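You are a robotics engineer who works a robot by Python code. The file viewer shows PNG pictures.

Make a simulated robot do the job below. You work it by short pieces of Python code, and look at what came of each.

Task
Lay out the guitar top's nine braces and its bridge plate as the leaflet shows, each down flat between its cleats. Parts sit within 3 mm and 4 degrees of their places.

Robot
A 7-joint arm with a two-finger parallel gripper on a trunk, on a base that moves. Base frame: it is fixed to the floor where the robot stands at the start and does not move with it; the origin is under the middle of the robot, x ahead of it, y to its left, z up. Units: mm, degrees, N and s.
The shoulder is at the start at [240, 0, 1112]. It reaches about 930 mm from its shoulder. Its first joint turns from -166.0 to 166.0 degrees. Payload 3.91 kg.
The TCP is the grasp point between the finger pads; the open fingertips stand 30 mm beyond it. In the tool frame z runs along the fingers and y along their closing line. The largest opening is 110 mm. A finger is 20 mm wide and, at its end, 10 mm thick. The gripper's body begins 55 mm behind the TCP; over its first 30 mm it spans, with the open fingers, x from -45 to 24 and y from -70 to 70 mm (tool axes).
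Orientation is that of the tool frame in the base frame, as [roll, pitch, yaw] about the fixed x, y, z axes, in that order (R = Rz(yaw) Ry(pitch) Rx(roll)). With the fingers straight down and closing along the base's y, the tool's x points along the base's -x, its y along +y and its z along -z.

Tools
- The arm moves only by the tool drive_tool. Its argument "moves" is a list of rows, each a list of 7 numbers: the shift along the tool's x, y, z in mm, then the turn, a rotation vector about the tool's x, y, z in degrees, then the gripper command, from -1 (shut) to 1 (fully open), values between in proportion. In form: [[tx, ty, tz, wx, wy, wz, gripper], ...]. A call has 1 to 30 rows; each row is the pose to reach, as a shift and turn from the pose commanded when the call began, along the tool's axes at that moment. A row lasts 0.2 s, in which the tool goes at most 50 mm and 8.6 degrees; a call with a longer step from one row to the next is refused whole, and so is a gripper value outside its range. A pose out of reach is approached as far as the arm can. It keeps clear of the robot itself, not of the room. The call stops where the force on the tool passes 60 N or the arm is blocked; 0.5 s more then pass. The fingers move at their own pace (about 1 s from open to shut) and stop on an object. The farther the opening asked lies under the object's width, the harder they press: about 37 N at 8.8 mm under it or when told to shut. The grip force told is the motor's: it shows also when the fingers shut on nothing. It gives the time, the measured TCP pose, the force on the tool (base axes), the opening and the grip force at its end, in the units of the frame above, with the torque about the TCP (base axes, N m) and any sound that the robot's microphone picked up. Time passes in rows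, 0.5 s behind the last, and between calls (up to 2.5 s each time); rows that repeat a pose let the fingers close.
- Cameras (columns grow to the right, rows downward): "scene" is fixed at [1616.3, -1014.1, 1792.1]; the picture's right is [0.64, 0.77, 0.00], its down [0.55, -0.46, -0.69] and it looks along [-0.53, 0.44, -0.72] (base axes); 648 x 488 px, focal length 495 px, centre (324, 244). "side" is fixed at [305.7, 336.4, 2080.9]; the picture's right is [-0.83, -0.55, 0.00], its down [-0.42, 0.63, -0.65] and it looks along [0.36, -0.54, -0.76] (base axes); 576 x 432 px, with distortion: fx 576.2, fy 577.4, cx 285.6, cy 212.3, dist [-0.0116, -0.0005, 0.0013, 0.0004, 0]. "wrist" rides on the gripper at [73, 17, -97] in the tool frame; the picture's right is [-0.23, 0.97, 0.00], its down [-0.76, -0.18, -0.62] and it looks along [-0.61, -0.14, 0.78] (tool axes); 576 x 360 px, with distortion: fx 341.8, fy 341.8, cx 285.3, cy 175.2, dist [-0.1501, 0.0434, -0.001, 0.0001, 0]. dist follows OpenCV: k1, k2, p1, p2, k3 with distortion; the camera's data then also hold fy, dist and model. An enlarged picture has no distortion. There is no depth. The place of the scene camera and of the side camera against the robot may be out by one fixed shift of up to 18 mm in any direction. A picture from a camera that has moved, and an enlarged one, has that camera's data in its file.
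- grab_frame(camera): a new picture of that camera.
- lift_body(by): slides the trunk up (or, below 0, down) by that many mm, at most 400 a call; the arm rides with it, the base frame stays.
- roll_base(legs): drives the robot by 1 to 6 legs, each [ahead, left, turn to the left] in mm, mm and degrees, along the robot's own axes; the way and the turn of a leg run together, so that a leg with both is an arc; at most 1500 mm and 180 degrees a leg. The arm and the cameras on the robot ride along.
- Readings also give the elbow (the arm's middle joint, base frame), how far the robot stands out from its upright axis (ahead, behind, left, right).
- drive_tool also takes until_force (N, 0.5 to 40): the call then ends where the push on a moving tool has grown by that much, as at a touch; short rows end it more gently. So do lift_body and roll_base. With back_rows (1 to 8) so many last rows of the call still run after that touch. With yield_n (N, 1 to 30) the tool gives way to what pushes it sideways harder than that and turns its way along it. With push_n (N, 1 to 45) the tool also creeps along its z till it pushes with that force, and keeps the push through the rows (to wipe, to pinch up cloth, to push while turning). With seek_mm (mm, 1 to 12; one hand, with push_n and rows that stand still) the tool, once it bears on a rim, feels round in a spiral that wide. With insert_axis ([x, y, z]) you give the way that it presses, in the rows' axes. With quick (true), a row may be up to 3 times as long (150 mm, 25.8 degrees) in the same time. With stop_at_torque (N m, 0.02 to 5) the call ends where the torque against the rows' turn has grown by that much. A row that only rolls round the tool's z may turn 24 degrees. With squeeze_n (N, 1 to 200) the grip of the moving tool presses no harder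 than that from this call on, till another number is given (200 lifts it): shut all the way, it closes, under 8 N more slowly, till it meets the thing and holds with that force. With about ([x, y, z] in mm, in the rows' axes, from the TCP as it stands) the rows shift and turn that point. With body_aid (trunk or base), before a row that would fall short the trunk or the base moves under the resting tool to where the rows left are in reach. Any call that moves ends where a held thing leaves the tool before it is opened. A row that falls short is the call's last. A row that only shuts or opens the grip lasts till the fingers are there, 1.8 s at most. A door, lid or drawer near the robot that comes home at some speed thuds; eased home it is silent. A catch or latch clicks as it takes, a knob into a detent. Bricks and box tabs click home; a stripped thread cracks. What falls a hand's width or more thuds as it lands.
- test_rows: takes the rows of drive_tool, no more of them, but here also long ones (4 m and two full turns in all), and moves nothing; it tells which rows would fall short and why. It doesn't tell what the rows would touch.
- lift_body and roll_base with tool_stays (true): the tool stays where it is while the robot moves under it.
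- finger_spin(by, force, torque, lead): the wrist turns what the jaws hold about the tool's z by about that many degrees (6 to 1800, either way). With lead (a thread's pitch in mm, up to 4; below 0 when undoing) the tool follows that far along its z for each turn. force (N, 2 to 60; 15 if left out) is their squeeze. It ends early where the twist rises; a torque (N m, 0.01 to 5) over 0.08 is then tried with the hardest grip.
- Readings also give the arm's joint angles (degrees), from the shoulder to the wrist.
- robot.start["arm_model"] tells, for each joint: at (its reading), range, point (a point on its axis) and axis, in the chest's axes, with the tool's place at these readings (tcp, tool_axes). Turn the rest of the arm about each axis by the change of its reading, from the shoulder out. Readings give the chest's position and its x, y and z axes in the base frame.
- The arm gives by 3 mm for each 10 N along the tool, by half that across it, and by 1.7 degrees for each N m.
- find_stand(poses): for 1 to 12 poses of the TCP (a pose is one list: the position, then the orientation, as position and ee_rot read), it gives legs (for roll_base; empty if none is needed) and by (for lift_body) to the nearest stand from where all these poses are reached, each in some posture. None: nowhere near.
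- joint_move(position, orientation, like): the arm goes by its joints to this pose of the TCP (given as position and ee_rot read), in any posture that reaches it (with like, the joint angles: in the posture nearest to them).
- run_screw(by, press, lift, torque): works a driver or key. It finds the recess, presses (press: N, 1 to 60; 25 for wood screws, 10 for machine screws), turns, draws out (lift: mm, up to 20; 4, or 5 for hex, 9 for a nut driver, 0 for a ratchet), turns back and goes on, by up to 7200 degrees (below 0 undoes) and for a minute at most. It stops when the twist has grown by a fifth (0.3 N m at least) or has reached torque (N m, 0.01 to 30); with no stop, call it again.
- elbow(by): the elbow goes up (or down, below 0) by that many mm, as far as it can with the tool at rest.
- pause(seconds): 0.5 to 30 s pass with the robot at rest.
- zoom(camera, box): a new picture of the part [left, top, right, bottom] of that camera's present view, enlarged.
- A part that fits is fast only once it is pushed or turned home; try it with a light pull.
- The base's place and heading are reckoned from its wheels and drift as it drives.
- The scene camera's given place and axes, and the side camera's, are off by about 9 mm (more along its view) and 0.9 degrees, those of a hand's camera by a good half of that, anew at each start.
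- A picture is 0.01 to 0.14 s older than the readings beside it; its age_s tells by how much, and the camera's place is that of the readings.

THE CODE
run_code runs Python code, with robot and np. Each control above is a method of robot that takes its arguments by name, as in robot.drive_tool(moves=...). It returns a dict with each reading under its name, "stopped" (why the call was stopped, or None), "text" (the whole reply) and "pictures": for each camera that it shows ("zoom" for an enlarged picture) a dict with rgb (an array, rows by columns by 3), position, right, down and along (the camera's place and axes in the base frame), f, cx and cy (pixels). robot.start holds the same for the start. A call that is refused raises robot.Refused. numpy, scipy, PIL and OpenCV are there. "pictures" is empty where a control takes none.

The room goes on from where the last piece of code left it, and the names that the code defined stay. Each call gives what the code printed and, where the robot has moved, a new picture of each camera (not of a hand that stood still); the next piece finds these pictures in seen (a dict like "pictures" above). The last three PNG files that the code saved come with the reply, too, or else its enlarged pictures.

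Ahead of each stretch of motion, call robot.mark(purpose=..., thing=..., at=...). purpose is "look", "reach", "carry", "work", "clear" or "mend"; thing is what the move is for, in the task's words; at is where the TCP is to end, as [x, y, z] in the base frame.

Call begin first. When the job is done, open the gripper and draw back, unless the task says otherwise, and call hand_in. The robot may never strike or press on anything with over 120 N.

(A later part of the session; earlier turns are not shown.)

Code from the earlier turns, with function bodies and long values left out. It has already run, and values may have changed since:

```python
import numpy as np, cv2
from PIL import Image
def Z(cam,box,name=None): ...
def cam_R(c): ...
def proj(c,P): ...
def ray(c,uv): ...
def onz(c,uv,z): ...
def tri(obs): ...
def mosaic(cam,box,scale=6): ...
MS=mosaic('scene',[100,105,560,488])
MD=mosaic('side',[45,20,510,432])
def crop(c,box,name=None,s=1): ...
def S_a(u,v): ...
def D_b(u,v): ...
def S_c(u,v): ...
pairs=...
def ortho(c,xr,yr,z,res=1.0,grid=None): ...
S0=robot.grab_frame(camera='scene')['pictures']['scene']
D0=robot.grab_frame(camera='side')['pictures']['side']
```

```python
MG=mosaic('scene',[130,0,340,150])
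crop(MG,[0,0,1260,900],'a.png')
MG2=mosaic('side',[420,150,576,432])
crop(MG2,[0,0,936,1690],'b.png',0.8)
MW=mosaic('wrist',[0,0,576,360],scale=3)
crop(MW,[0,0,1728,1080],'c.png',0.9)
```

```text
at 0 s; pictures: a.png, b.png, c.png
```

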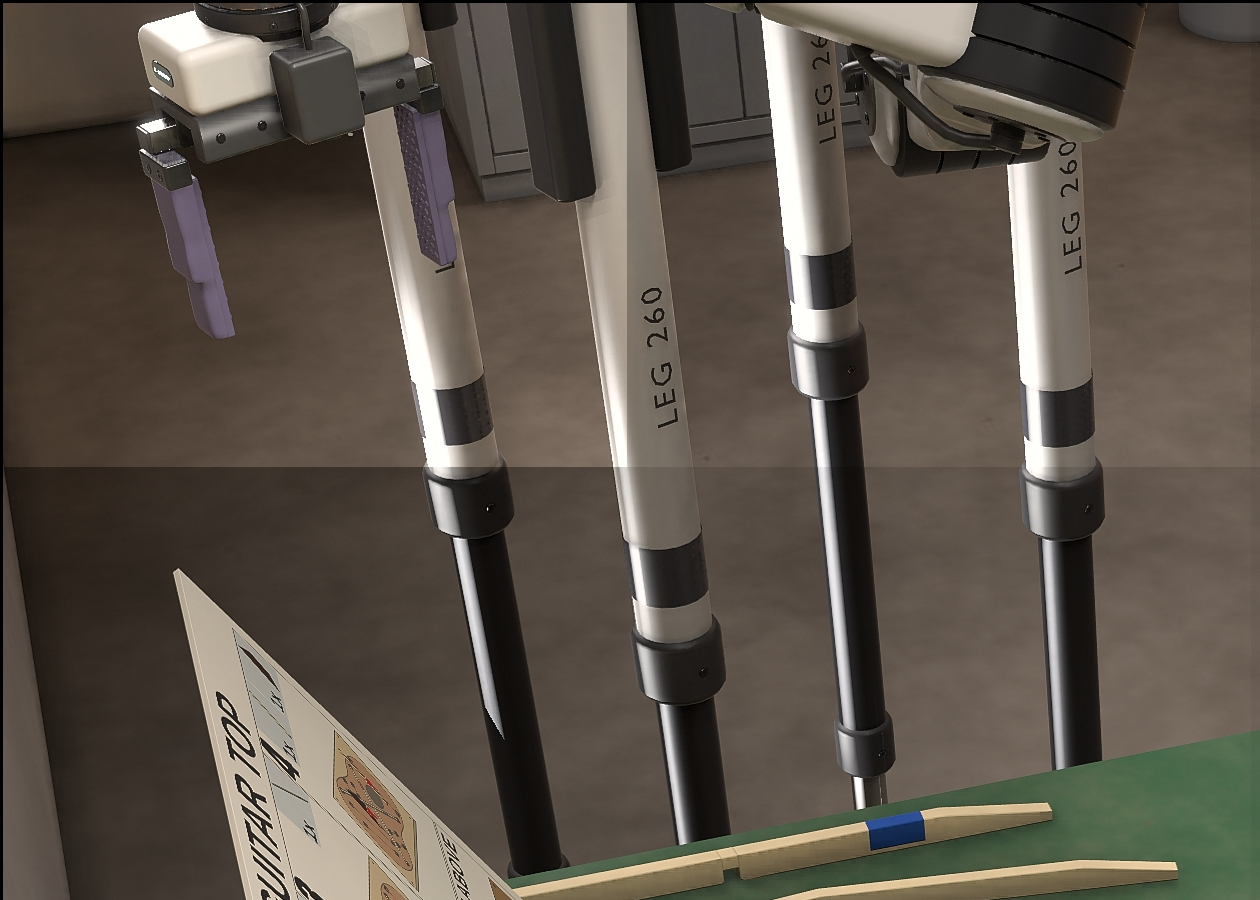

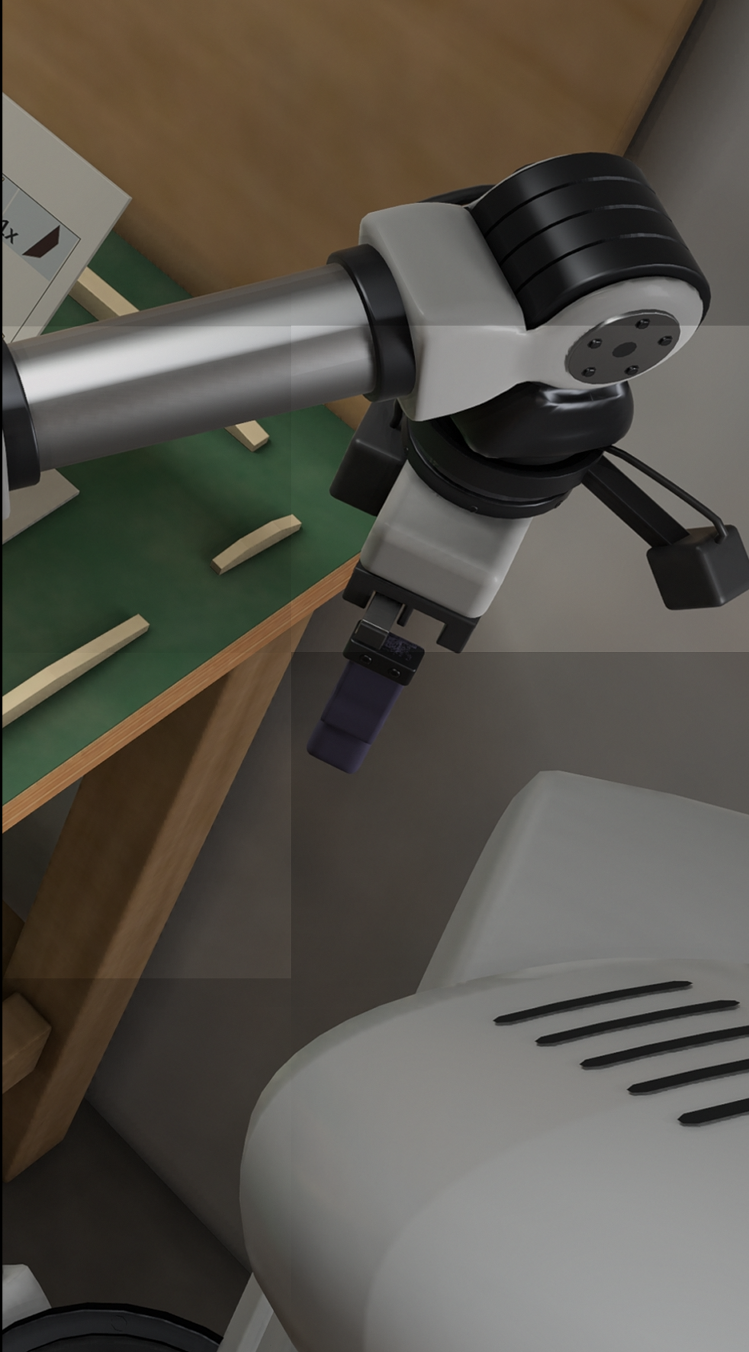

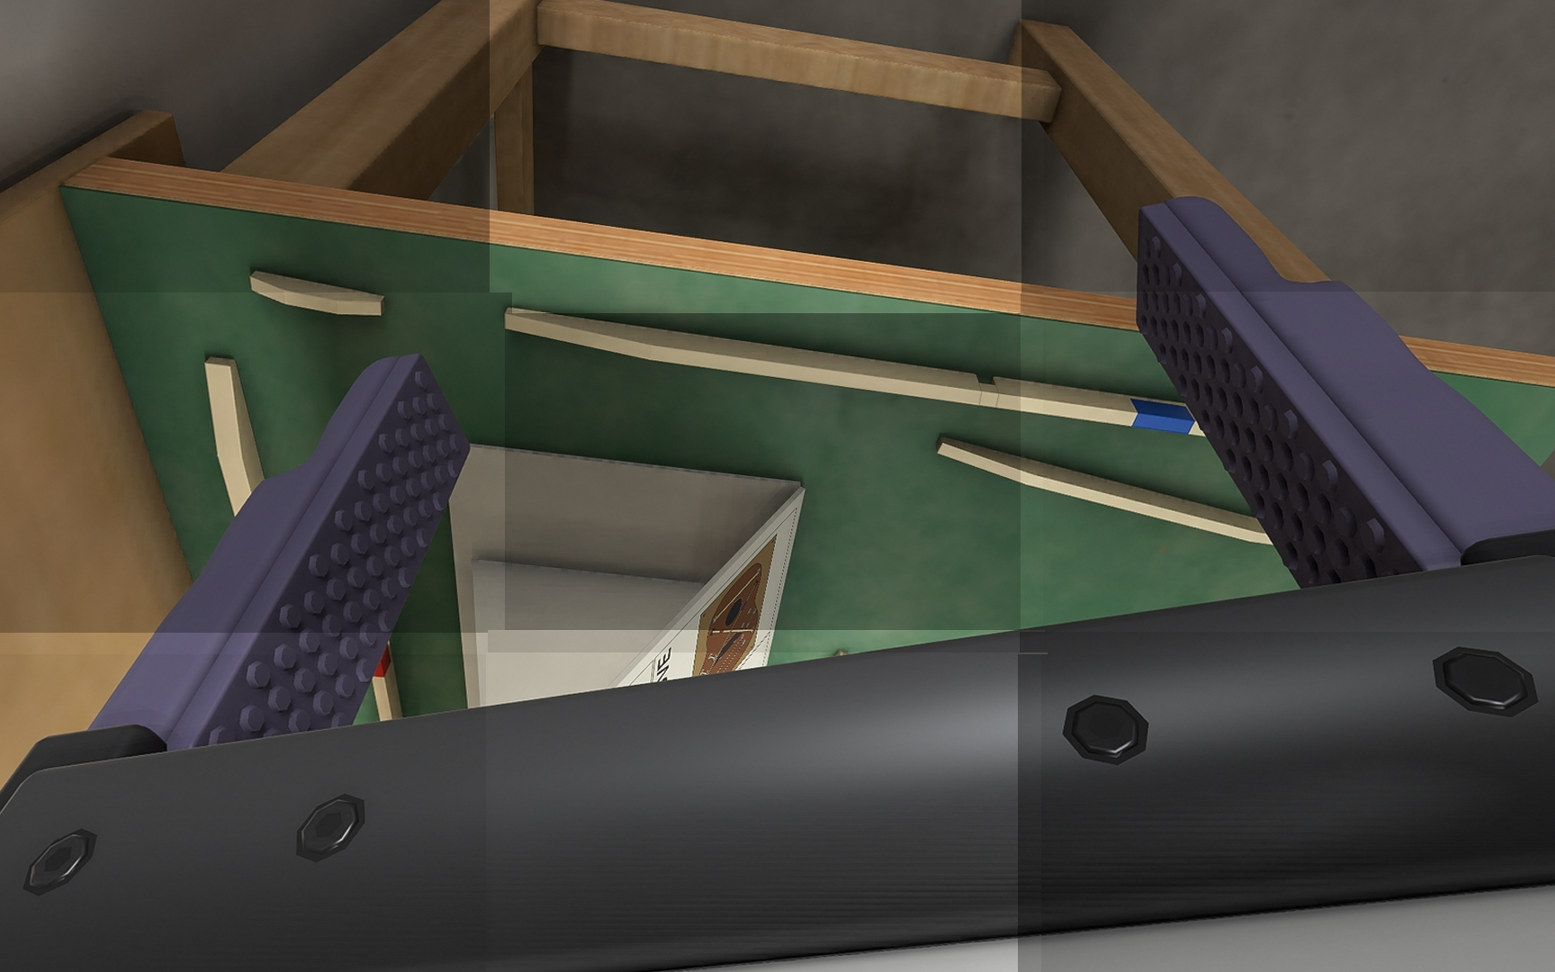

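```python
from scipy.ndimage import map_coordinates, gaussian_filter
from scipy.optimize import least_squares
from scipy.spatial.transform import Rotation as Rot
def gray(c):
    if 'g' not in c: c['g']=gaussian_filter(c['rgb'].astype(np.float32)@np.array([.5,.35,.15],np.float32),0.7)
    return c['g']
def ridge(c,a,b,w=5,step=2):
    g=gray(c);a=np.array(a,float);b=np.array(b,float);L=np.linalg.norm(b-a);t=(b-a)/L;n=np.array([-t[1],t[0]])
    o=np.arange(-w,w+.01,.25);pts=[]
    for s in np.arange(0,L,step):
        p=a+t*s;q=p+o[:,None]*n
        pr=map_coordinates(g,[q[:,1],q[:,0]],order=1)
        bg=np.median(pr);d=np.clip(bg-pr,0,None);i=d.argmax()
        if d[i]<8 or i<6 or i>len(o)-7: continue
        ww=np.clip(d-0.4*d[i],0,None);ww[np.abs(o-o[i])>2.5]=0
        pts.append(p+n*(ww@o)/ww.sum())
    pts=np.array(pts)
    for _ in range(4):
        m=pts.mean(0);vt=np.linalg.svd(pts-m)[2];r=(pts-m)@vt[1]
        keep=np.abs(r)<max(0.3,2.5*r.std());pts=pts[keep]
    m=pts.mean(0);vt=np.linalg.svd(pts-m)[2];r=(pts-m)@vt[1];s=(pts-m)@vt[0]
    return np.array([m+vt[0]*s.min(),m+vt[0]*s.max()]),r.std(),len(pts)
LN={'red':((290,396),(1030,648),(955,466.5),(225,418.5)),
'blue':((710,275),(356,873),(539,658),(778,184)),
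'cross':((265,305),(655,195.5),(1005,540),(605,738)),
'tone1':((845,659),(502,908),(390,372),(658,185)),
'tone2':((940,737),(697,921),(308,339),(508,205)),
'p12':((535,597.5),(694,546.5),(672,366),(530,428.5)),
'p23':((705,547),(825,587.5),(518,430.6),(410,423.5)),
'p34':((715,631),(595,670.5),(500,377),(610,329)),
'p41':((468,705),(527,604),(715,290),(680,359))}
LO={}
for k,(a,b,c_,d) in LN.items():
    r1=ridge(MS,S_a(*a),S_a(*b));r2=ridge(MD,D_b(*c_),D_b(*d))
    LO[k]={'S':r1[0],'D':r2[0]};print(k,round(r1[1],2),r1[2],round(r2[1],2),r2[2])
def D_a(u,v): return np.array([950+u/0.75,950+v/0.75])
def W_c(u,v): return np.array([u/0.9,v/0.9])
def sheet(items,name,half=24,s=4,cols=7):
    tiles=[]
    for lab,c,uv in items:
        uv=np.asarray(uv,float);M=np.array([[s,0,half*s-s*uv[0]],[0,s,half*s-s*uv[1]]],float)
        t=cv2.warpAffine(c['rgb'],M,(2*half*s,2*half*s),flags=cv2.INTER_CUBIC)
        h=half*s
        for d in [(1,0),(0,1),(-1,0),(0,-1)]:
            cv2.line(t,(h+5*d[0],h+5*d[1]),(h+14*d[0],h+14*d[1]),(255,0,255),1)
        t[h,h]=(255,0,255)
        cv2.putText(t,lab,(3,14),0,0.5,(255,255,0),1);t[-1]=0;t[:,-1]=0;tiles.append(t)
    while len(tiles)%cols: tiles.append(np.zeros_like(tiles[0]))
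    Image.fromarray(np.vstack([np.hstack(tiles[i:i+cols]) for i in range(0,len(tiles),cols)])).save(name)
PT={
'scr1':{'S':S_a(70.5,229),'D':D_b(1252.5,566)},
'scr2':{'S':S_a(728,54),'D':D_b(526.5,932.5)},
'scr3':{'S':S_a(1235.5,857),'D':D_b(62.5,320)},
'plA':{'S':S_c(960,349),'D':D_a(415,494)},
'plB':{'S':S_c(1253,281),'D':D_a(124,679)},
'plC':{'S':S_c(1151,257),'D':D_a(255,686)},
'plD':{'S':S_c(1017,286),'D':D_a(390,598)},
'bFL':{'S':S_c(1155,79),'D':D_a(354,1070)},
'bBL':{'S':S_c(46,299),'W':W_c(62,184)},
'lfT1':{'S':S_c(397,447),'D':np.array([(280-45)*6+302,(90-20)*6+35.])},
'lfT4':{'S':np.array([180+178,569-630.]),'D':D_a(1098,59)},
'lfB1':{'S':S_c(802,765),'D':D_a(361,41)},
'lfB4':{'D':D_a(806,491),'W':W_c(804,488)},
'lfK4':{'S':S_c(322,353),'D':D_a(1049,333)},
}
CAM={'S':MS,'D':MD,'W':MW}
sheet([(k+c,CAM[c],uv) for k,o in PT.items() for c,uv in o.items()],'a.png')
```

```text
red 0.09 557 0.09 326
blue 0.06 434 0.08 265
cross 0.04 290 0.05 224
tone1 0.07 303 0.04 164
tone2 0.07 218 0.05 121
p12 0.07 120 0.04 78
p23 0.1 91 0.06 55
p34 0.07 91 0.04 61
p41 0.07 84 0.07 39
at 0 s; pictures: a.png
```

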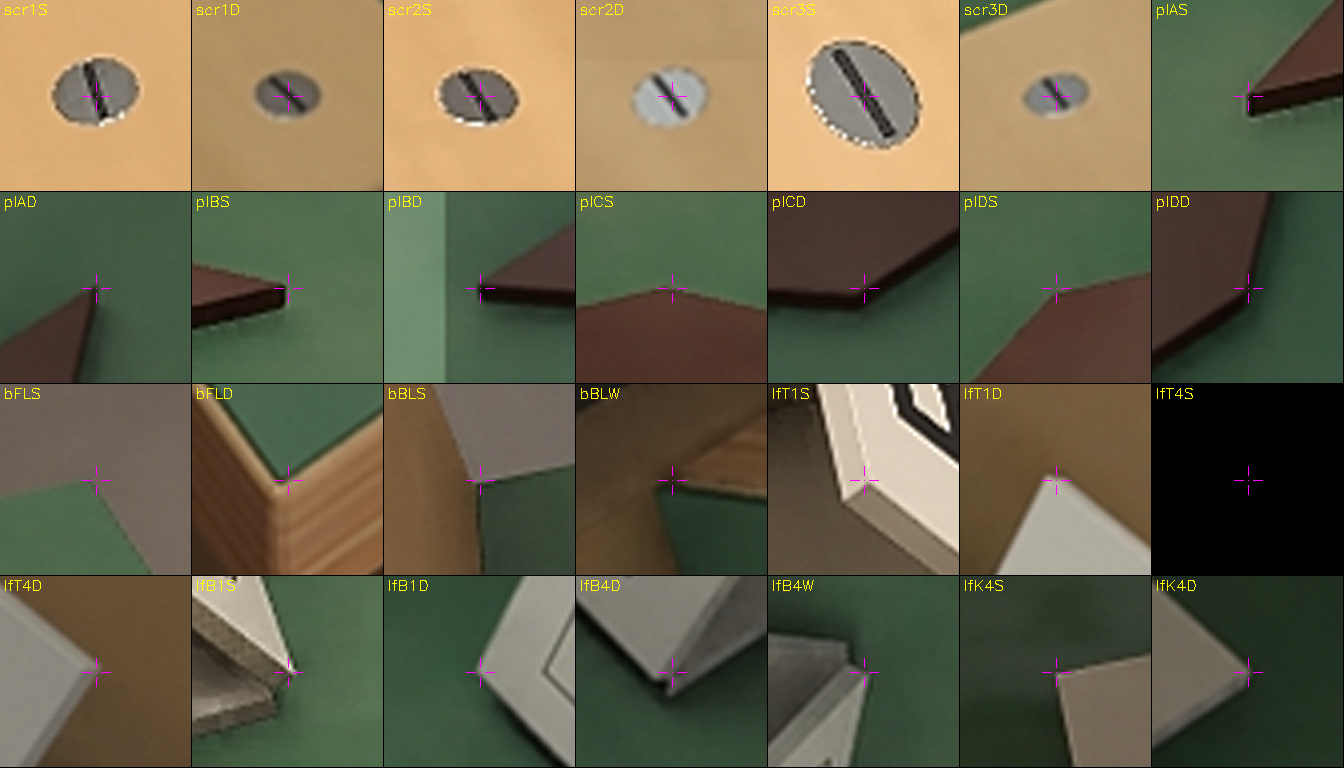

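```python
adj={'scr1S':(0,-1.2),'scr1D':(0,-.5),'scr2S':(-.3,0),'scr2D':(-.3,.2),'scr3S':(0,-.5),'scr3D':(0,-.5),'plAS':(-.3,-.3),'plAD':(.2,-1),'plBS':(-.2,-.5),'plBD':(-.5,-.2),'plCD':(-.2,1.8),'plDS':(-.5,1.2),'plDD':(-.2,-.2),'bFLD':(-1.7,.7),'bBLS':(-.5,.5),'bBLW':(-4.2,1.7),'lfT1S':(1,.5),'lfT1D':(-2.5,-.5),'lfT4D':(-.7,.7),'lfB1S':(2.2,.5),'lfB1D':(-.2,0),'lfB4D':(-2.7,2.5),'lfB4W':(1,.7),'lfK4S':(.5,.7),'lfK4D':(.2,0)}
for k,d in adj.items(): PT[k[:-1]][k[-1]]=PT[k[:-1]][k[-1]]+d
PT['lfT4']['S']=np.array([180+180.,570-630.])
def camadj(c,p):
    R=cam_R(c);U,_,Vt=np.linalg.svd(R);R=U@Vt
    R=R@Rot.from_rotvec(np.radians(p[:3])).as_matrix().T
    o=dict(c);o.update(position=np.array(c['position'])+p[3:6],right=R[0],down=R[1],along=R[2]);return o
names=[k for k in PT if 'S' in PT[k] and 'D' in PT[k]]
P0=np.array([tri([(MS,PT[k]['S']),(MD,PT[k]['D'])])[0] for k in names])
def res(x,show=False):
    cs={'S':camadj(MS,x[:6]),'D':camadj(MD,x[6:12])};zb=x[12];zp=x[13];P=x[14:].reshape(-1,3)
    r=[x[:3]/.6,x[3:6]/8,x[6:9]/.6,x[9:12]/8]
    for k,p in zip(names,P):
        e=np.concatenate([proj(cs[c],p)-PT[k][c] for c in 'SD']);r.append(e/0.7)
        if show: print(k,p.round(1),e.round(1))
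        if k[:3]=='scr': r.append([(p[2]-zb-.3)/.4])
        if k[:2]=='pl': r.append([(p[2]-zp)/.2])
    i=names.index('lfT1');j=names.index('lfT4');r.append([(P[i,2]-P[j,2])/.3])
    for k,o in LO.items():
        a=onz(cs['S'],o['S'],zb);b=onz(cs['D'],o['D'],zb);t=a[1]-a[0];t/=np.linalg.norm(t);n=np.array([-t[1],t[0],0])
        e=(b-a[0])@n;r.append(e/0.08)
        if show: print(k,e.round(2))
    return np.concatenate(r)
x0=np.concatenate([np.zeros(12),[898,883],P0.ravel()])
s=least_squares(res,x0,x_scale='jac');res(s.x,True);print(s.x[:14].round(2),s.cost)
xBA=s.x.copy()
```

```text
scr1 [ 954.9 -684.1  893.4] [-0.  -0.2 -0.1 -0.2]
scr2 [1098.  -312.   893.4] [-0.  -0.2 -0.1 -0.2]
scr3 [1572.6 -495.2  893.4] [ 0.  -0.1 -0.  -0.3]
plA [ 708.6 -344.2  877.3] [ 0.6  0.   0.5 -0.2]
plB [ 774.3 -163.8  877.2] [ 0.3 -0.4  0.2 -0.2]
plC [ 714.5 -196.8  877.3] [-1.4 -0.2 -1.1  0.2]
plD [ 684.3 -280.5  877.4] [0.1 0.6 0.1 0.3]
bFL [561.6 -57.6 873.6] [-0.2 -0.  -0.1  0. ]
lfT1 [ 866.5 -751.4 1136.9] [0.5 0.4 0.6 0.1]
lfT4 [ 475.2 -600.2 1136.7] [-0.4 -0.6 -0.4 -0. ]
lfB1 [ 920.1 -611.7  878.7] [-0.3 -0.1 -0.4  0.1]
lfK4 [ 460.6 -639.8  876.2] [ 0.7  0.3  0.6 -0.4]
red [0.01 0.04]
blue [ 0.01 -0.04]
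cross [ 0.04 -0.05]
tone1 [0.01 0.01]
tone2 [-0.04  0.02]
p12 [-0.03 -0.02]
p23 [-0.01  0.01]
p34 [0.03 0.02]
p41 [ 0.04 -0.01]
[-4.7000e-01 -6.0000e-02 -1.8000e-01  1.6500e+00  2.1200e+00 -1.7000e+00
 -1.9000e-01  2.5000e-01 -3.2000e-01 -1.6500e+00 -2.1100e+00  1.7000e+00
  8.9327e+02  8.7731e+02] 10.53650318046763
at 0 s; pictures: none, as the robot has not moved
```

```python
def Rz(d):
    a=np.radians(d);return np.array([[np.cos(a),-np.sin(a),0],[np.sin(a),np.cos(a),0],[0,0,1]])
def Rx(d): return Rot.from_euler('x',d,degrees=True).as_matrix()
def Ry(d): return Rot.from_euler('y',d,degrees=True).as_matrix()
TH0=-21.12;O0=np.array([561.6,-57.6,0])
def toW0(c):
    o=dict(c);R=Rz(-TH0);o.update(position=R@(np.array(c['position'])-O0),right=R@c['right'],down=R@c['down'],along=R@c['along']);return o
FIX={'scene':toW0(camadj(S0,xBA[:6])),'side':toW0(camadj(D0,xBA[6:12]))}
def fx(c,cam):
    o=dict(c);o.update({k:FIX[cam][k] for k in ['position','right','down','along']});return o
WS=fx(MS,'scene');WD=fx(MD,'side')
ZB=893.27
Pw={k:Rz(-TH0)@(p-O0) for k,p in zip(names,xBA[14:].reshape(-1,3))}
for k,p in Pw.items(): print(k,p.round(1))
print('bBL',onz(WS,PT['bBL']['S'],874).round(1))
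Image.fromarray(ortho(WS,[-50,1200],[-800,50],876,1.0,100)).save('a.png')
def cropW(c,P,half,s):
    uv=proj(c,P);M=np.array([[s,0,half[0]*s-s*uv[0]],[0,s,half[1]*s-s*uv[1]]],float)
    return cv2.warpAffine(c['rgb'],M,(int(2*half[0]*s),int(2*half[1]*s)),flags=cv2.INTER_CUBIC)
t=[]
for uv in [S_a(340,900),S_a(668,940),S_a(397,730),S_a(263,384),S_a(237,309),S_a(568,686)]:
    P=onz(WS,uv,ZB+3);t.append(np.vstack([cropW(WS,P,(60,60),4),cropW(WD,P,(40,40),6)]))
Image.fromarray(np.hstack(t[:3])).save('b.png');Image.fromarray(np.hstack(t[3:])).save('c.png')
```

```text
scr1 [ 592.6 -442.7  893.4]
scr2 [592.1 -44.  893.4]
scr3 [1100.7  -44.   893.4]
plA [ 240.4 -214.3  877.3]
plB [236.7 -22.4 877.2]
plC [192.8 -74.7 877.3]
plD [ 194.8 -163.7  877.4]
bFL [-0.000e+00 -1.000e-01  8.736e+02]
lfT1 [ 534.4 -537.4 1136.9]
lfT4 [ 114.9 -537.3 1136.7]
lfB1 [ 534.  -387.7  878.7]
lfK4 [ 115.6 -579.5  876.2]
bBL [   1.2 -736.7  874. ]
at 0 s; pictures: a.png, b.png, c.png
```

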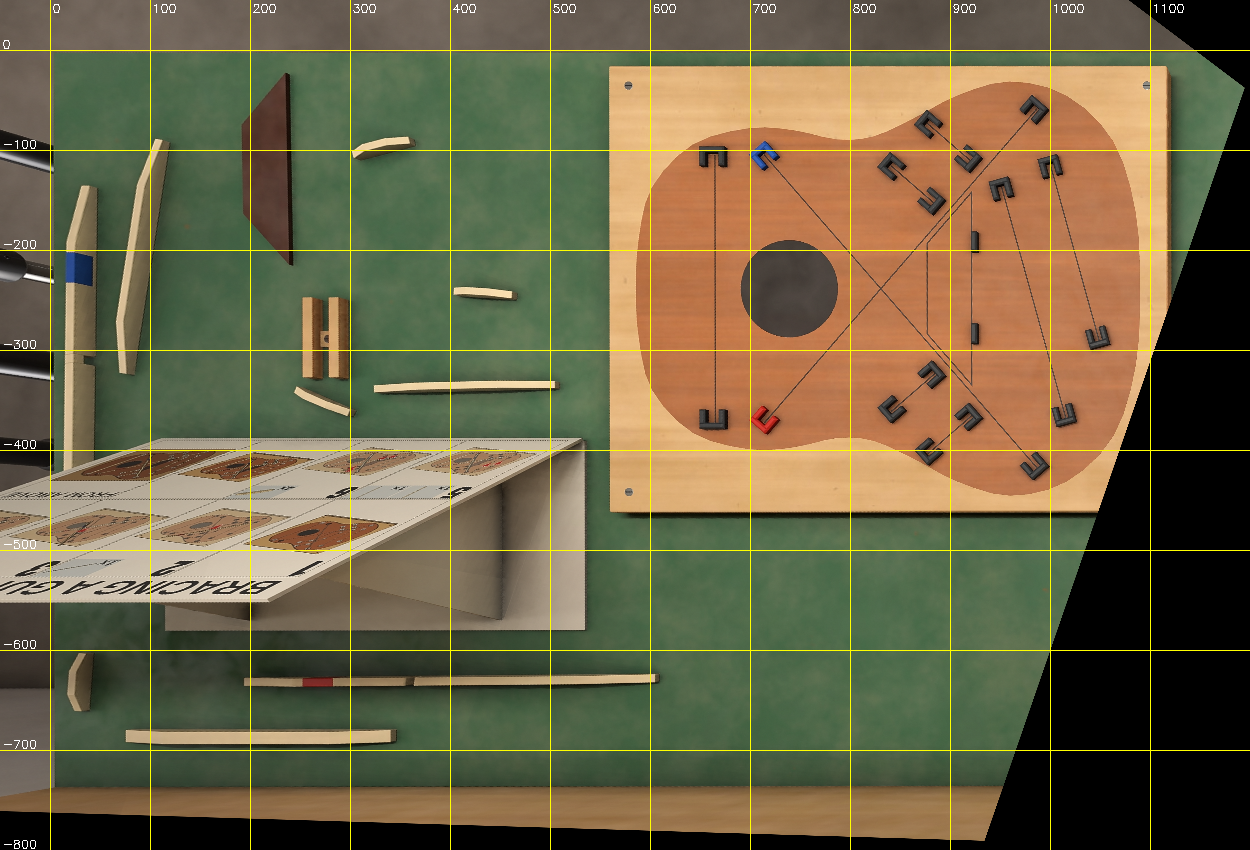

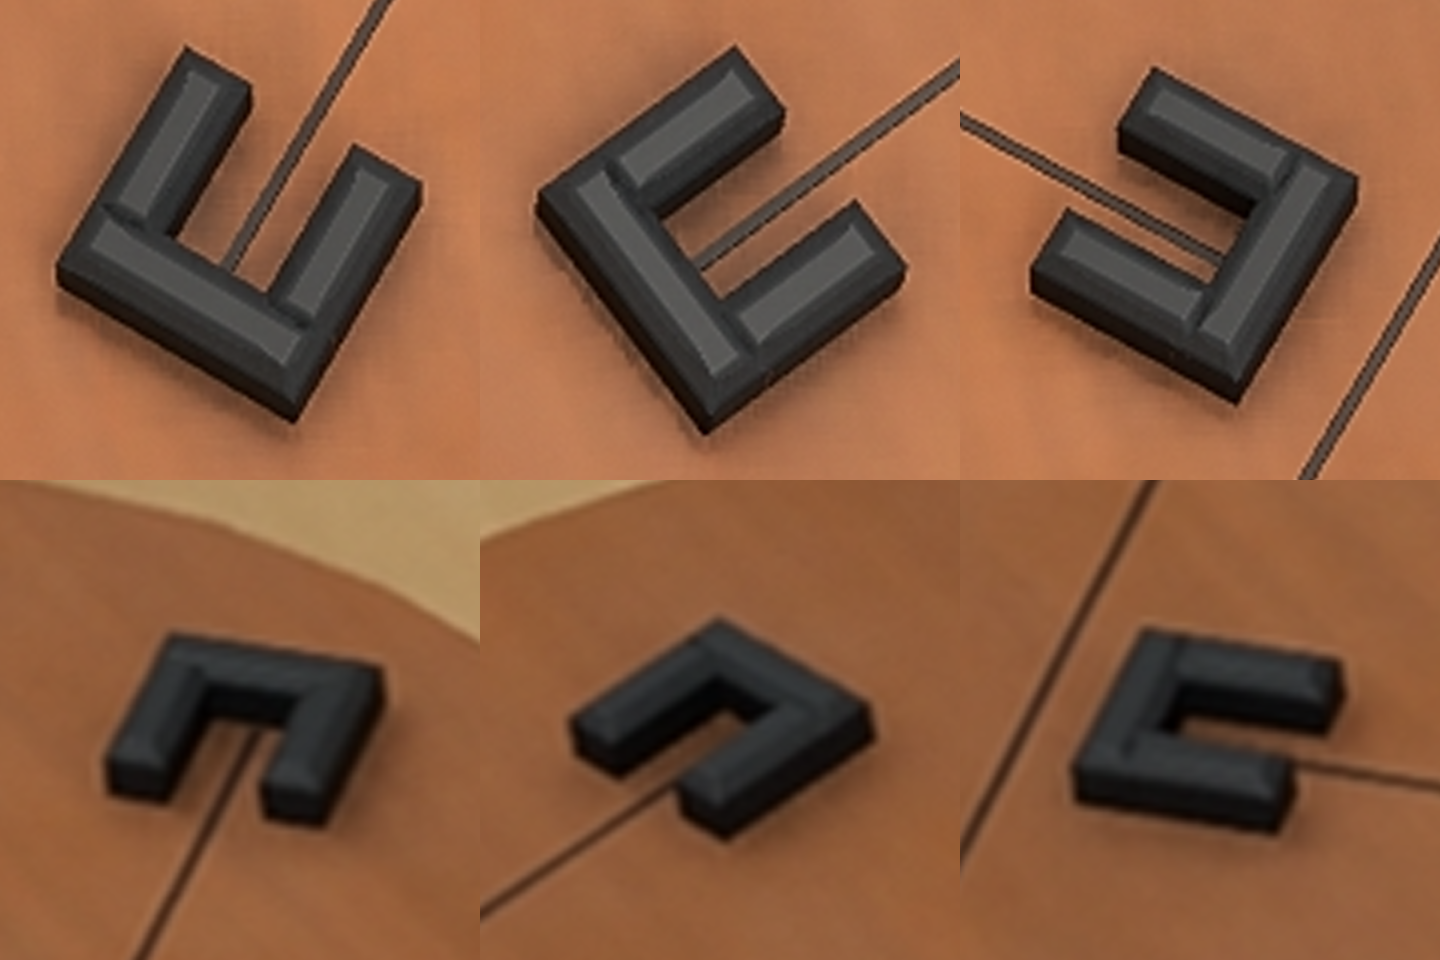

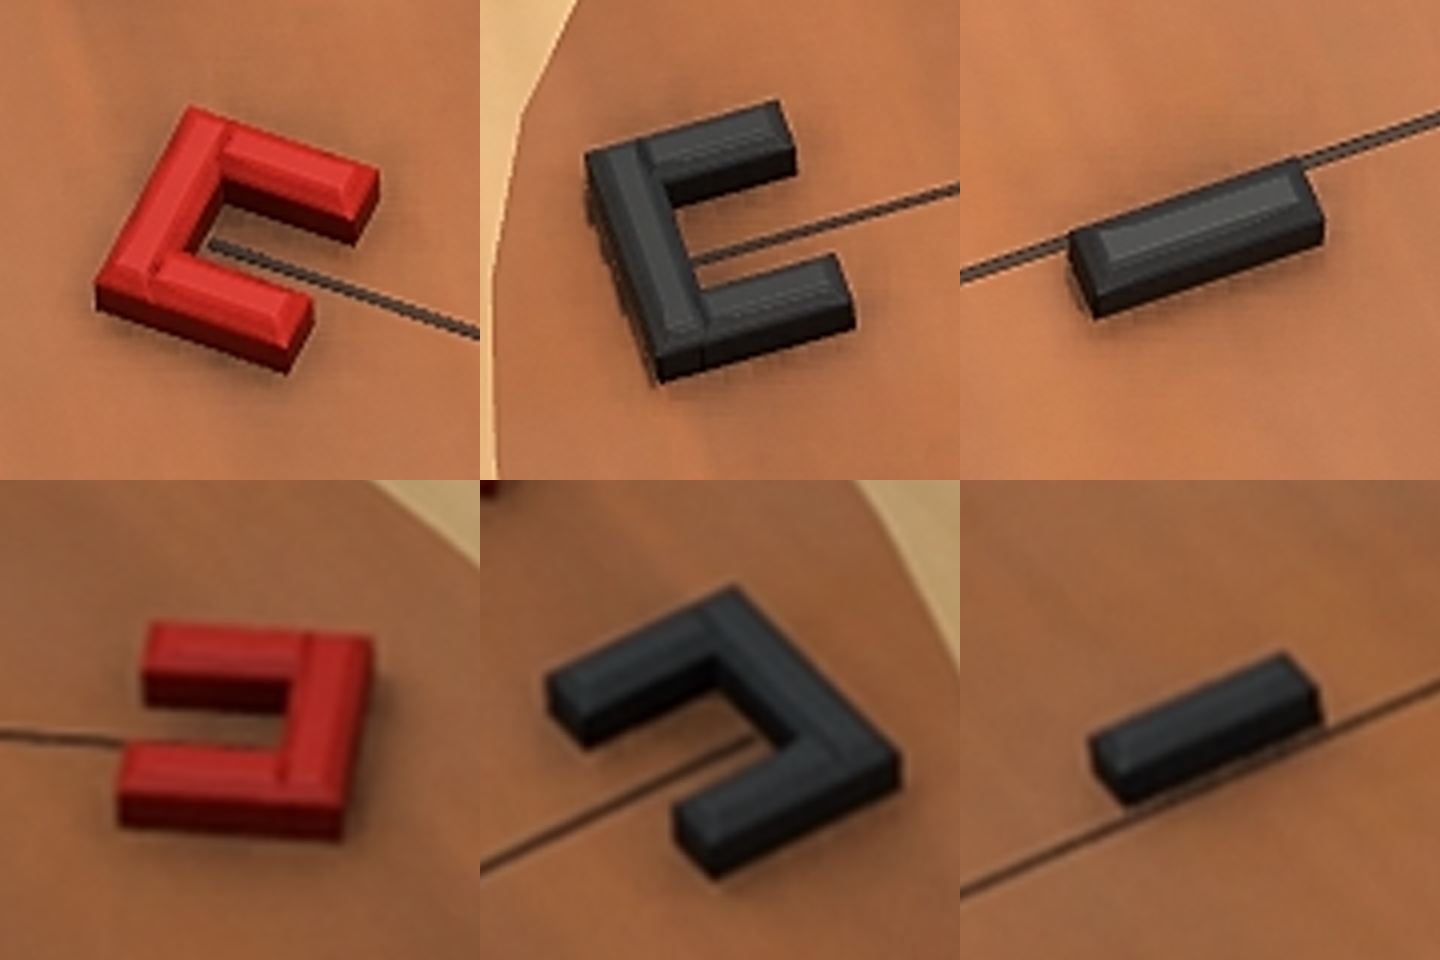

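```python
def samp(c,q):
    if 'fl' not in c: c['fl']=gaussian_filter(c['rgb'].astype(np.float32),(0.6,0.6,0))
    qq=q.astype(np.float32).reshape(q.shape[0],-1,2)
    return cv2.remap(c['fl'],qq[...,0],qq[...,1],cv2.INTER_LINEAR).reshape(q.shape[:-1]+(3,))
F_GREEN=lambda p:(p[...,0]-p[...,1])/(p[...,0]+p[...,1]+8)      # rises toward wood, on the mat
F_DARK=lambda p:-p[...,0]/300.-p[...,1]/300.
F_PALE=lambda p:(p[...,1]-p[...,0])/(p[...,0]+p[...,1]+8)       # rises toward pale wood, on the top
def hull_samples(c,parts,step,trim=1.5):
    uvs=[proj(c,V) for V in parts];hs=[cv2.convexHull(u.astype(np.float32),returnPoints=False)[:,0] for u in uvs]
    out=[];off=0
    for k,(u,h) in enumerate(zip(uvs,hs)):
        cen=u[h].mean(0)
        for i,j in zip(h,np.roll(h,-1)):
            L=np.linalg.norm(u[j]-u[i])
            if L<2*trim+0.5: continue
            n=np.array([u[j,1]-u[i,1],u[i,0]-u[j,0]])/L
            if n@(u[i]-cen)<0:n=-n
            st=step if L>8*step else min(step,1.5)
            m=max(1,int((L-2*trim)/st))
            for s in (trim+(np.arange(m)+.5)/m*(L-2*trim))/L:
                p=u[i]+(u[j]-u[i])*s
                if any(cv2.pointPolygonTest(uvs[q][hs[q]].astype(np.float32),(float(p[0]),float(p[1])),True)>-2.5 for q in range(len(parts)) if q!=k): continue
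                out.append((off+i,off+j,s,n[0],n[1]))
        off+=len(u)
    return np.array(out)
def find_edges(c,V,sm,F,w,thr):
    i=sm[:,0].astype(int);j=sm[:,1].astype(int);s=sm[:,2:3];n=sm[:,3:5]
    p=proj(c,V[i]*(1-s)+V[j]*s);o=np.arange(-w-4,w+4.01,.25)
    q=p[:,None]+o[None,:,None]*n[:,None];col=samp(c,q);f=F(col)
    H,Wd=c['rgb'].shape[:2]
    d=f[:,:-10]-f[:,10:];oo=o[5:-5];d=d*np.exp(-.5*(oo/(w*1.2))**2);d[:,np.abs(oo)>w]=-1
    b=d.argmax(1);ok=(d.max(1)>thr)&(q.min((1,2))>1)&(q[...,0].max(1)<Wd-2)&(q[...,1].max(1)<H-2)&(col.sum(2).min(1)>0)
    e=np.zeros(len(p))
    for k in np.nonzero(ok)[0]:
        m=b[k]+5;fg=col[k,m-9];bg=col[k,m+9];v=fg-bg
        a=np.clip((col[k,m-9:m+10]-bg)@v/(v@v+1e-6),0,1);e[k]=o[m-9]+.25*(a.sum()-.5)
    return p+e[:,None]*n,ok
def fit(model,x0,views,free=None,prior=None,ws=(8,4,2.5,2),step=4,thr=0.03,verbose=False):
    x=np.array(x0,float);x00=x.copy();free=np.arange(len(x)) if free is None else np.array(free)
    for w in ws:
        parts=model(x);V=np.vstack(parts);data=[]
        for vw in views:
            c,F=vw[:2];sm=hull_samples(c,parts,step)
            e,ok=find_edges(c,V,sm,F,w,thr)
            if len(vw)>2 and vw[2] is not None: ok&=vw[2](e,V[sm[:,0].astype(int)]*(1-sm[:,2:3])+V[sm[:,1].astype(int)]*sm[:,2:3])
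            data.append((c,sm[ok],e[ok]))
        def r(y):
            xx=x.copy();xx[free]=y;V=np.vstack(model(xx));o=[]
            for c,sm,e in data:
                s=sm[:,2:3];p=proj(c,V[sm[:,0].astype(int)]*(1-s)+V[sm[:,1].astype(int)]*s);o.append(((p-e)*sm[:,3:5]).sum(1))
            if prior is not None: o.append(0.5*((xx-x00)/np.array(prior))[free])
            return np.concatenate(o)
        s=least_squares(r,x[free],loss='cauchy',f_scale=max(0.5,w/4),x_scale='jac');x[free]=s.x
    info=dict(med=float(np.median(np.abs(s.fun))),n=[len(d[1]) for d in data],data=data)
    try: info['sd']=np.sqrt(np.diag(np.linalg.inv(s.jac.T@s.jac)))*0.5
    except: pass
    return x,info
def overlay(c,parts,data=None,pad=25,maxw=700,maxh=450,box=None):
    uv=np.vstack([proj(c,V) for V in parts]);lo=uv.min(0)-pad;hi=uv.max(0)+pad
    if box is not None: lo=np.array(box[:2],float);hi=np.array(box[2:],float)
    s=min(maxw/(hi-lo)[0],maxh/(hi-lo)[1]);M=np.array([[s,0,-s*lo[0]],[0,s,-s*lo[1]]])
    im=cv2.warpAffine(c['rgb'],M,(maxw,maxh),flags=cv2.INTER_CUBIC)
    for V in parts:
        h=cv2.convexHull(((proj(c,V)-lo)*s).astype(np.float32))
        cv2.polylines(im,[(h*16).astype(np.int32)],True,(255,0,255),1,cv2.LINE_AA,4)
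    if data is not None:
        for p in (data-lo)*s: cv2.circle(im,(int(round(p[0])),int(round(p[1]))),1,(0,255,255),-1)
    return im
def grid(ims,cols,name):
    ims=list(ims)
    while len(ims)%cols: ims.append(np.zeros_like(ims[0]))
    Image.fromarray(np.vstack([np.hstack(ims[i:i+cols]) for i in range(0,len(ims),cols)])).save(name)
def cbox(x0,x1,y0,y1,h,ch):
    V=[(x,y,z) for x in(x0,x1) for y in(y0,y1) for z in(0,h-ch)]+[(x,y,h) for x in(x0+ch,x1-ch) for y in(y0+ch,y1-ch)]
    return np.array(V,float)
def cleat(x):  # u,v of the inner end face, heading into the brace, gap, wall, arm length, height, chamfer
    u,v,a,g,t,l,h,ch=x;R=Rz(a);o=np.array([u,v,ZB])
    return [V@R.T+o for V in (cbox(-t,0,-g/2-t,g/2+t,h,ch),cbox(-.001,l,g/2,g/2+t,h,ch),cbox(-.001,l,-g/2-t,-g/2,h,ch))]
CL0={'red':((263,384),(1052,652)),'blue':((719,252),(340,900)),'cross':((237,309),(679,186)),'tone1':((870,642),(473,926)),'tone2':((963,719),(668,940)),
'fA':((807,443),(781,528)),'fB':((915,478),(893,565)),'fC':((359,583),(455,634)),'fD':((299,677),(397,730))}
F_CL=lambda p:-(p[...,1]*1.0+p[...,0]*0.3)/250.
F_CLB=lambda p:-(p[...,0])/250.
CLE={};ims=[]
for k,(a,b) in CL0.items():
    A=onz(WS,S_a(*a),ZB+3);B=onz(WS,S_a(*b),ZB+3);CLE[k]=[]
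    for e,(P,Q) in enumerate(((A,B),(B,A))):
        d=(Q-P)/np.linalg.norm(Q-P);ang=np.degrees(np.arctan2(d[1],d[0]));p=P-d*3.5
        g={'cross':14.5,'red':10.5,'blue':10.5,'tone1':9.5,'tone2':9.5}.get(k,8.5)
        F=F_CL if (k,e)==('red',0) else F_CLB
        x,inf=fit(cleat,[p[0],p[1],ang,g,6,13,5,1.5],[(WS,F),(WD,F)],free=[0,1,3,4,5,6,7],prior=[5,5,1,3,1,2,1,.3],step=2,ws=(6,4,2.5,2),thr=.05)
        CLE[k].append(x);print(k,e,x.round(2),round(inf['med'],2),inf['n'])
        ims+= [overlay(WS,cleat(x),maxw=220,maxh=200,pad=8),overlay(WD,cleat(x),maxw=220,maxh=200,pad=8)]
grid(ims,6,'a.png')
```

```text
red 0 [ 725.14 -375.25   49.02    8.74    5.99   12.9     5.82    1.48] 0.08 [116, 63]
red 1 [ 993.5   -66.21 -130.98    8.74    5.98   12.94    5.77    1.47] 0.08 [143, 65]
blue 0 [ 724.78 -111.37  -48.88    8.92    5.82   13.      5.82    1.45] 0.06 [101, 75]
blue 1 [ 993.96 -420.2   131.12    8.83    5.91   12.92    5.96    1.52] 0.06 [151, 52]
cross 0 [ 677.29 -375.32   90.05   12.72    6.02   12.92    5.67    1.46] 0.1 [122, 79]
cross 1 [ 677.06 -111.35  -89.95   12.93    5.83   12.96    5.89    1.45] 0.08 [112, 90]
tone1 0 [ 958.16 -143.18  -74.41    7.81    5.92   12.92    5.85    1.45] 0.09 [126, 65]
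tone1 1 [1021.48 -371.16  105.59    7.84    5.91   12.92    5.91    1.45] 0.07 [149, 56]
tone2 0 [1006.   -121.29  -74.51    7.82    5.93   12.91    5.79    1.46] 0.07 [131, 63]
tone2 1 [1054.25 -295.34  105.49    7.82    5.93   12.9     5.86    1.43] 0.07 [149, 55]
fA 0 [ 849.18 -122.23  -40.87    7.74    5.99   12.95    5.72    1.46] 0.08 [108, 61]
fA 1 [ 893.47 -160.63  139.13    7.75    5.99   12.91    5.73    1.44] 0.11 [114, 62]
fB 0 [885.07 -80.84 -40.53   7.75   6.01  12.94   5.66   1.46] 0.11 [111, 63]
fB 1 [ 929.38 -119.19  139.47    7.73    6.02   12.92    5.62    1.43] 0.11 [115, 62]
fC 0 [ 849.41 -364.34   40.47    7.88    5.87   12.98    5.82    1.41] 0.11 [126, 61]
fC 1 [ 893.78 -325.9  -139.53    7.84    5.89   12.94    5.86    1.44] 0.11 [127, 61]
fD 0 [ 885.49 -405.71   41.16    7.86    5.88   12.95    5.8     1.41] 0.07 [132, 60]
fD 1 [ 929.72 -367.2  -138.84    7.81    5.93   12.91    5.79    1.42] 0.09 [137, 60]
at 0 s; pictures: a.png
```

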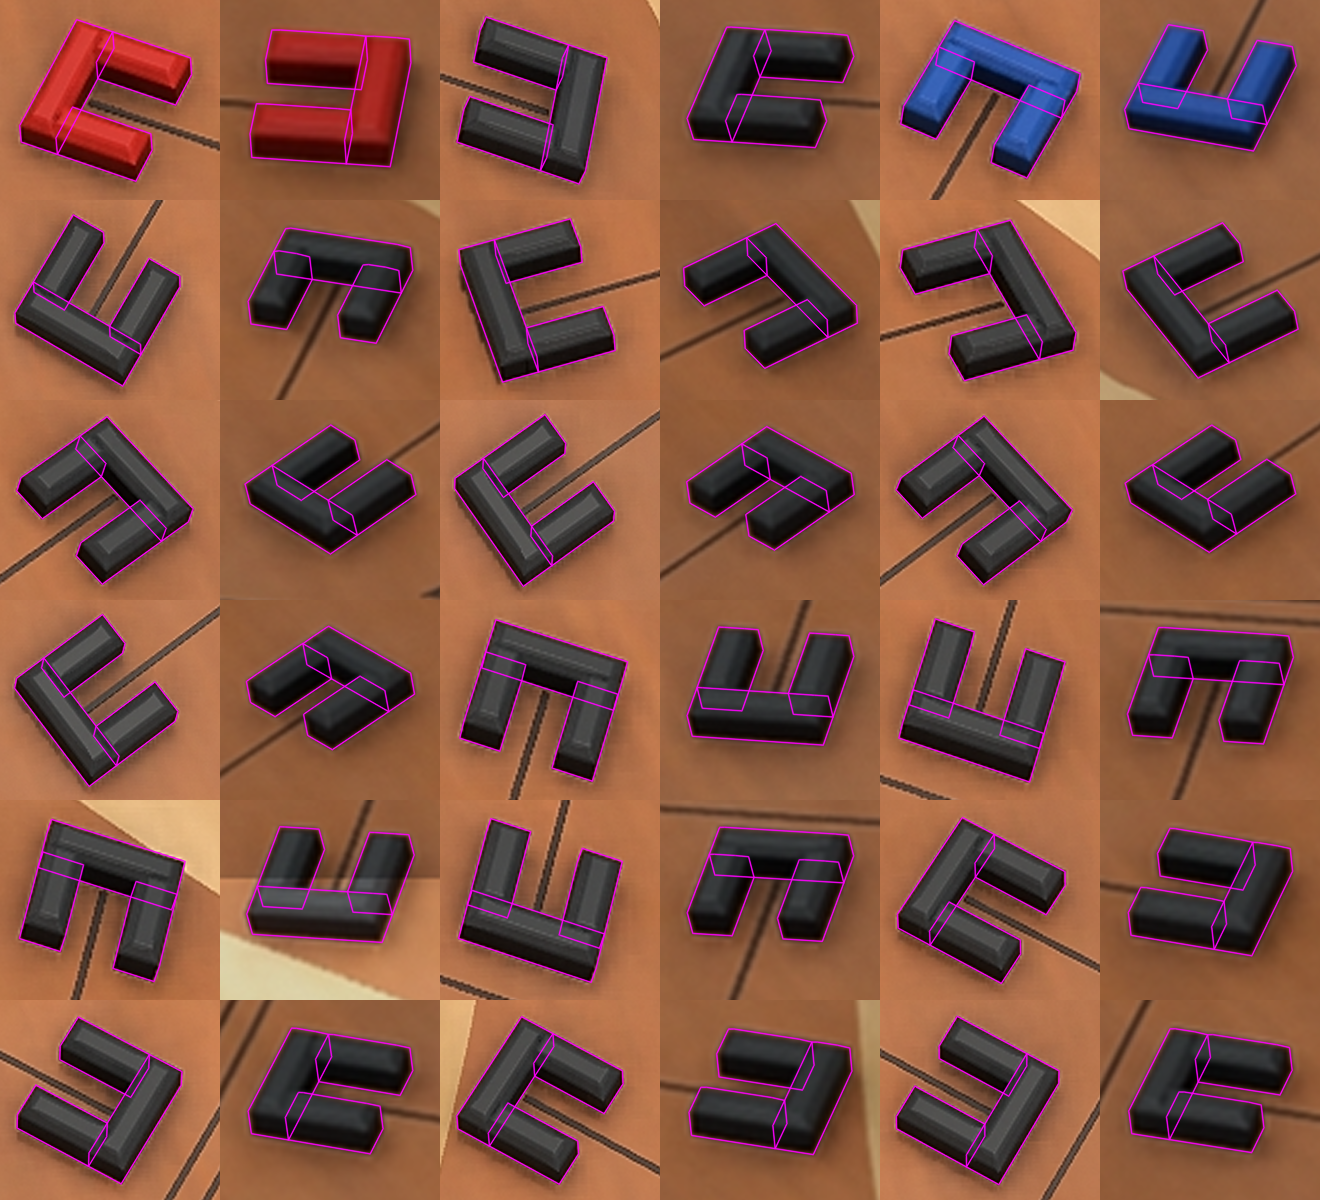

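```python
SLOT={}
for k,(a,b) in CLE.items():
    d=b[:2]-a[:2];SLOT[k]=dict(c=(a[:2]+b[:2])/2,ang=np.degrees(np.arctan2(d[1],d[0])),L=np.linalg.norm(d),g=(a[3]+b[3])/2)
    print(k,SLOT[k]['c'].round(2),round(SLOT[k]['ang'],2),round(SLOT[k]['L'],2))
ZT=874.3
def bverts(L,w,h,h0,tp):
    return np.array([(x,y,z) for y in(-w/2,w/2) for x,z in((-L/2,0),(L/2,0),(L/2,h0),(L/2-tp,h),(-L/2+tp,h),(-L/2,h0))],float)
def brace(x): # u,v,z,yaw,pitch,roll,L,w,h,h0,taper
    R=Rz(x[3])@Ry(x[4])@Rx(x[5]);return [bverts(*x[6:11])@R.T+x[:3]]
def ends0(a,b,z=ZT+6):
    A=onz(WS,S_c(*a),z);B=onz(WS,S_c(*b),z);d=B-A;return [(A[0]+B[0])/2,(A[1]+B[1])/2,ZT,np.degrees(np.arctan2(d[1],d[0])),0,0,np.linalg.norm(d)]
BR={};ims=[]
A=onz(WS,S_c(984,142),ZT+6);B=onz(WD,D_a(1110,452),ZT+6);d=B-A
init={'red':ends0((249,454),(343,1006))+[8,15,6,60],
'blue':[(A[0]+B[0])/2,(A[1]+B[1])/2,ZT,np.degrees(np.arctan2(d[1],d[0])),0,0,np.linalg.norm(d),8,15,6,60],
'cross':ends0((138,351),(173,651))+[12,15,6,50],
'tone1':ends0((723,229),(1085,189))+[7,13,6,50],
'tone2':ends0((796,485),(889,704))+[7,13,6,40],
'f1':ends0((1001,537),(1026,609))+[7,11,6,18],
'f2':ends0((1167,375),(1224,427))+[7,11,6,18],
'f3':ends0((761,401),(745,467))+[7,11,6,18],
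'f4':ends0((175,296),(269,281))+[7,11,6,18]}
def greenbg(c):
    def m(e,P):
        return np.ones(len(e),bool)
    return m
for k,x0 in init.items():
    views=[(WS,F_GREEN)]+([] if k in('red',) else [(WD,F_GREEN)])
    x,inf=fit(brace,x0,views,free=[0,1,2,3,6,7,8,9,10],prior=[5,5,.3,2,1,1,5,1,3,1,15],ws=(8,6,4,2.5,2),thr=.06)
    BR[k]=x;print(k,x.round(2),round(inf['med'],2),inf['n'])
    ims+=[overlay(WS,brace(x),inf['data'][0][2],maxw=440,maxh=330,pad=10),overlay(WD,brace(x),inf['data'][-1][2] if len(views)>1 else None,maxw=440,maxh=330,pad=10)]
grid(ims[:9],3,'a.png');grid(ims[9:],3,'b.png')
```

```text
red [ 859.32 -220.73] 49.03 409.3
blue [ 859.37 -265.78] -48.92 409.68
cross [ 677.17 -243.34] 90.05 263.97
tone1 [ 989.82 -257.17] -74.48 236.61
tone2 [1030.12 -208.32] -74.51 180.61
fA [ 871.33 -141.43] -40.92 58.62
fB [ 907.22 -100.02] -40.87 58.59
fC [ 871.59 -345.12] 40.9 58.7
fD [ 907.61 -386.46] 41.05 58.64
red [ 4.0348e+02 -6.2910e+02  8.7430e+02  4.9000e-01  0.0000e+00  0.0000e+00
  4.0774e+02  7.8100e+00  1.6570e+01  6.5700e+00  6.4610e+01] 0.12 [374]
blue [  38.   -339.68  874.82  -90.79    0.      0.    408.91    8.35   14.93
    4.87   60.8 ] 0.1 [258, 364]
cross [ 2.1129e+02 -6.8529e+02  8.7266e+02 -1.0000e-02  0.0000e+00  0.0000e+00
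  2.6102e+02  1.1880e+01  1.5430e+01  7.3000e+00  5.1570e+01] 0.12 [224, 69]
tone1 [  95.66 -206.77  874.67   81.21    0.      0.    234.82    7.34   13.01
    5.15   49.15] 0.07 [234, 171]
tone2 [ 417.38 -336.78  873.63    1.35    0.      0.    179.99    6.93   13.39
    5.71   51.63] 0.14 [167, 188]
f1 [ 435.7  -243.28  872.66   -3.56    0.      0.     56.4     6.66   12.69
    7.5    17.67] 0.17 [73, 81]
f2 [334.45 -98.22 873.14  14.68   0.     0.    57.33   7.2   11.96   6.69
  17.79] 0.16 [76, 81]
f3 [ 274.99 -351.3   874.33  -22.84    0.      0.     61.31    7.2     9.9
    3.31   21.22] 0.2 [76, 36]
f4 [  35.04 -630.37  874.53   85.53    0.      0.     58.13    7.45   10.98
    4.59   17.13] 0.09 [68, 85]
at 0 s; pictures: a.png, b.png
```

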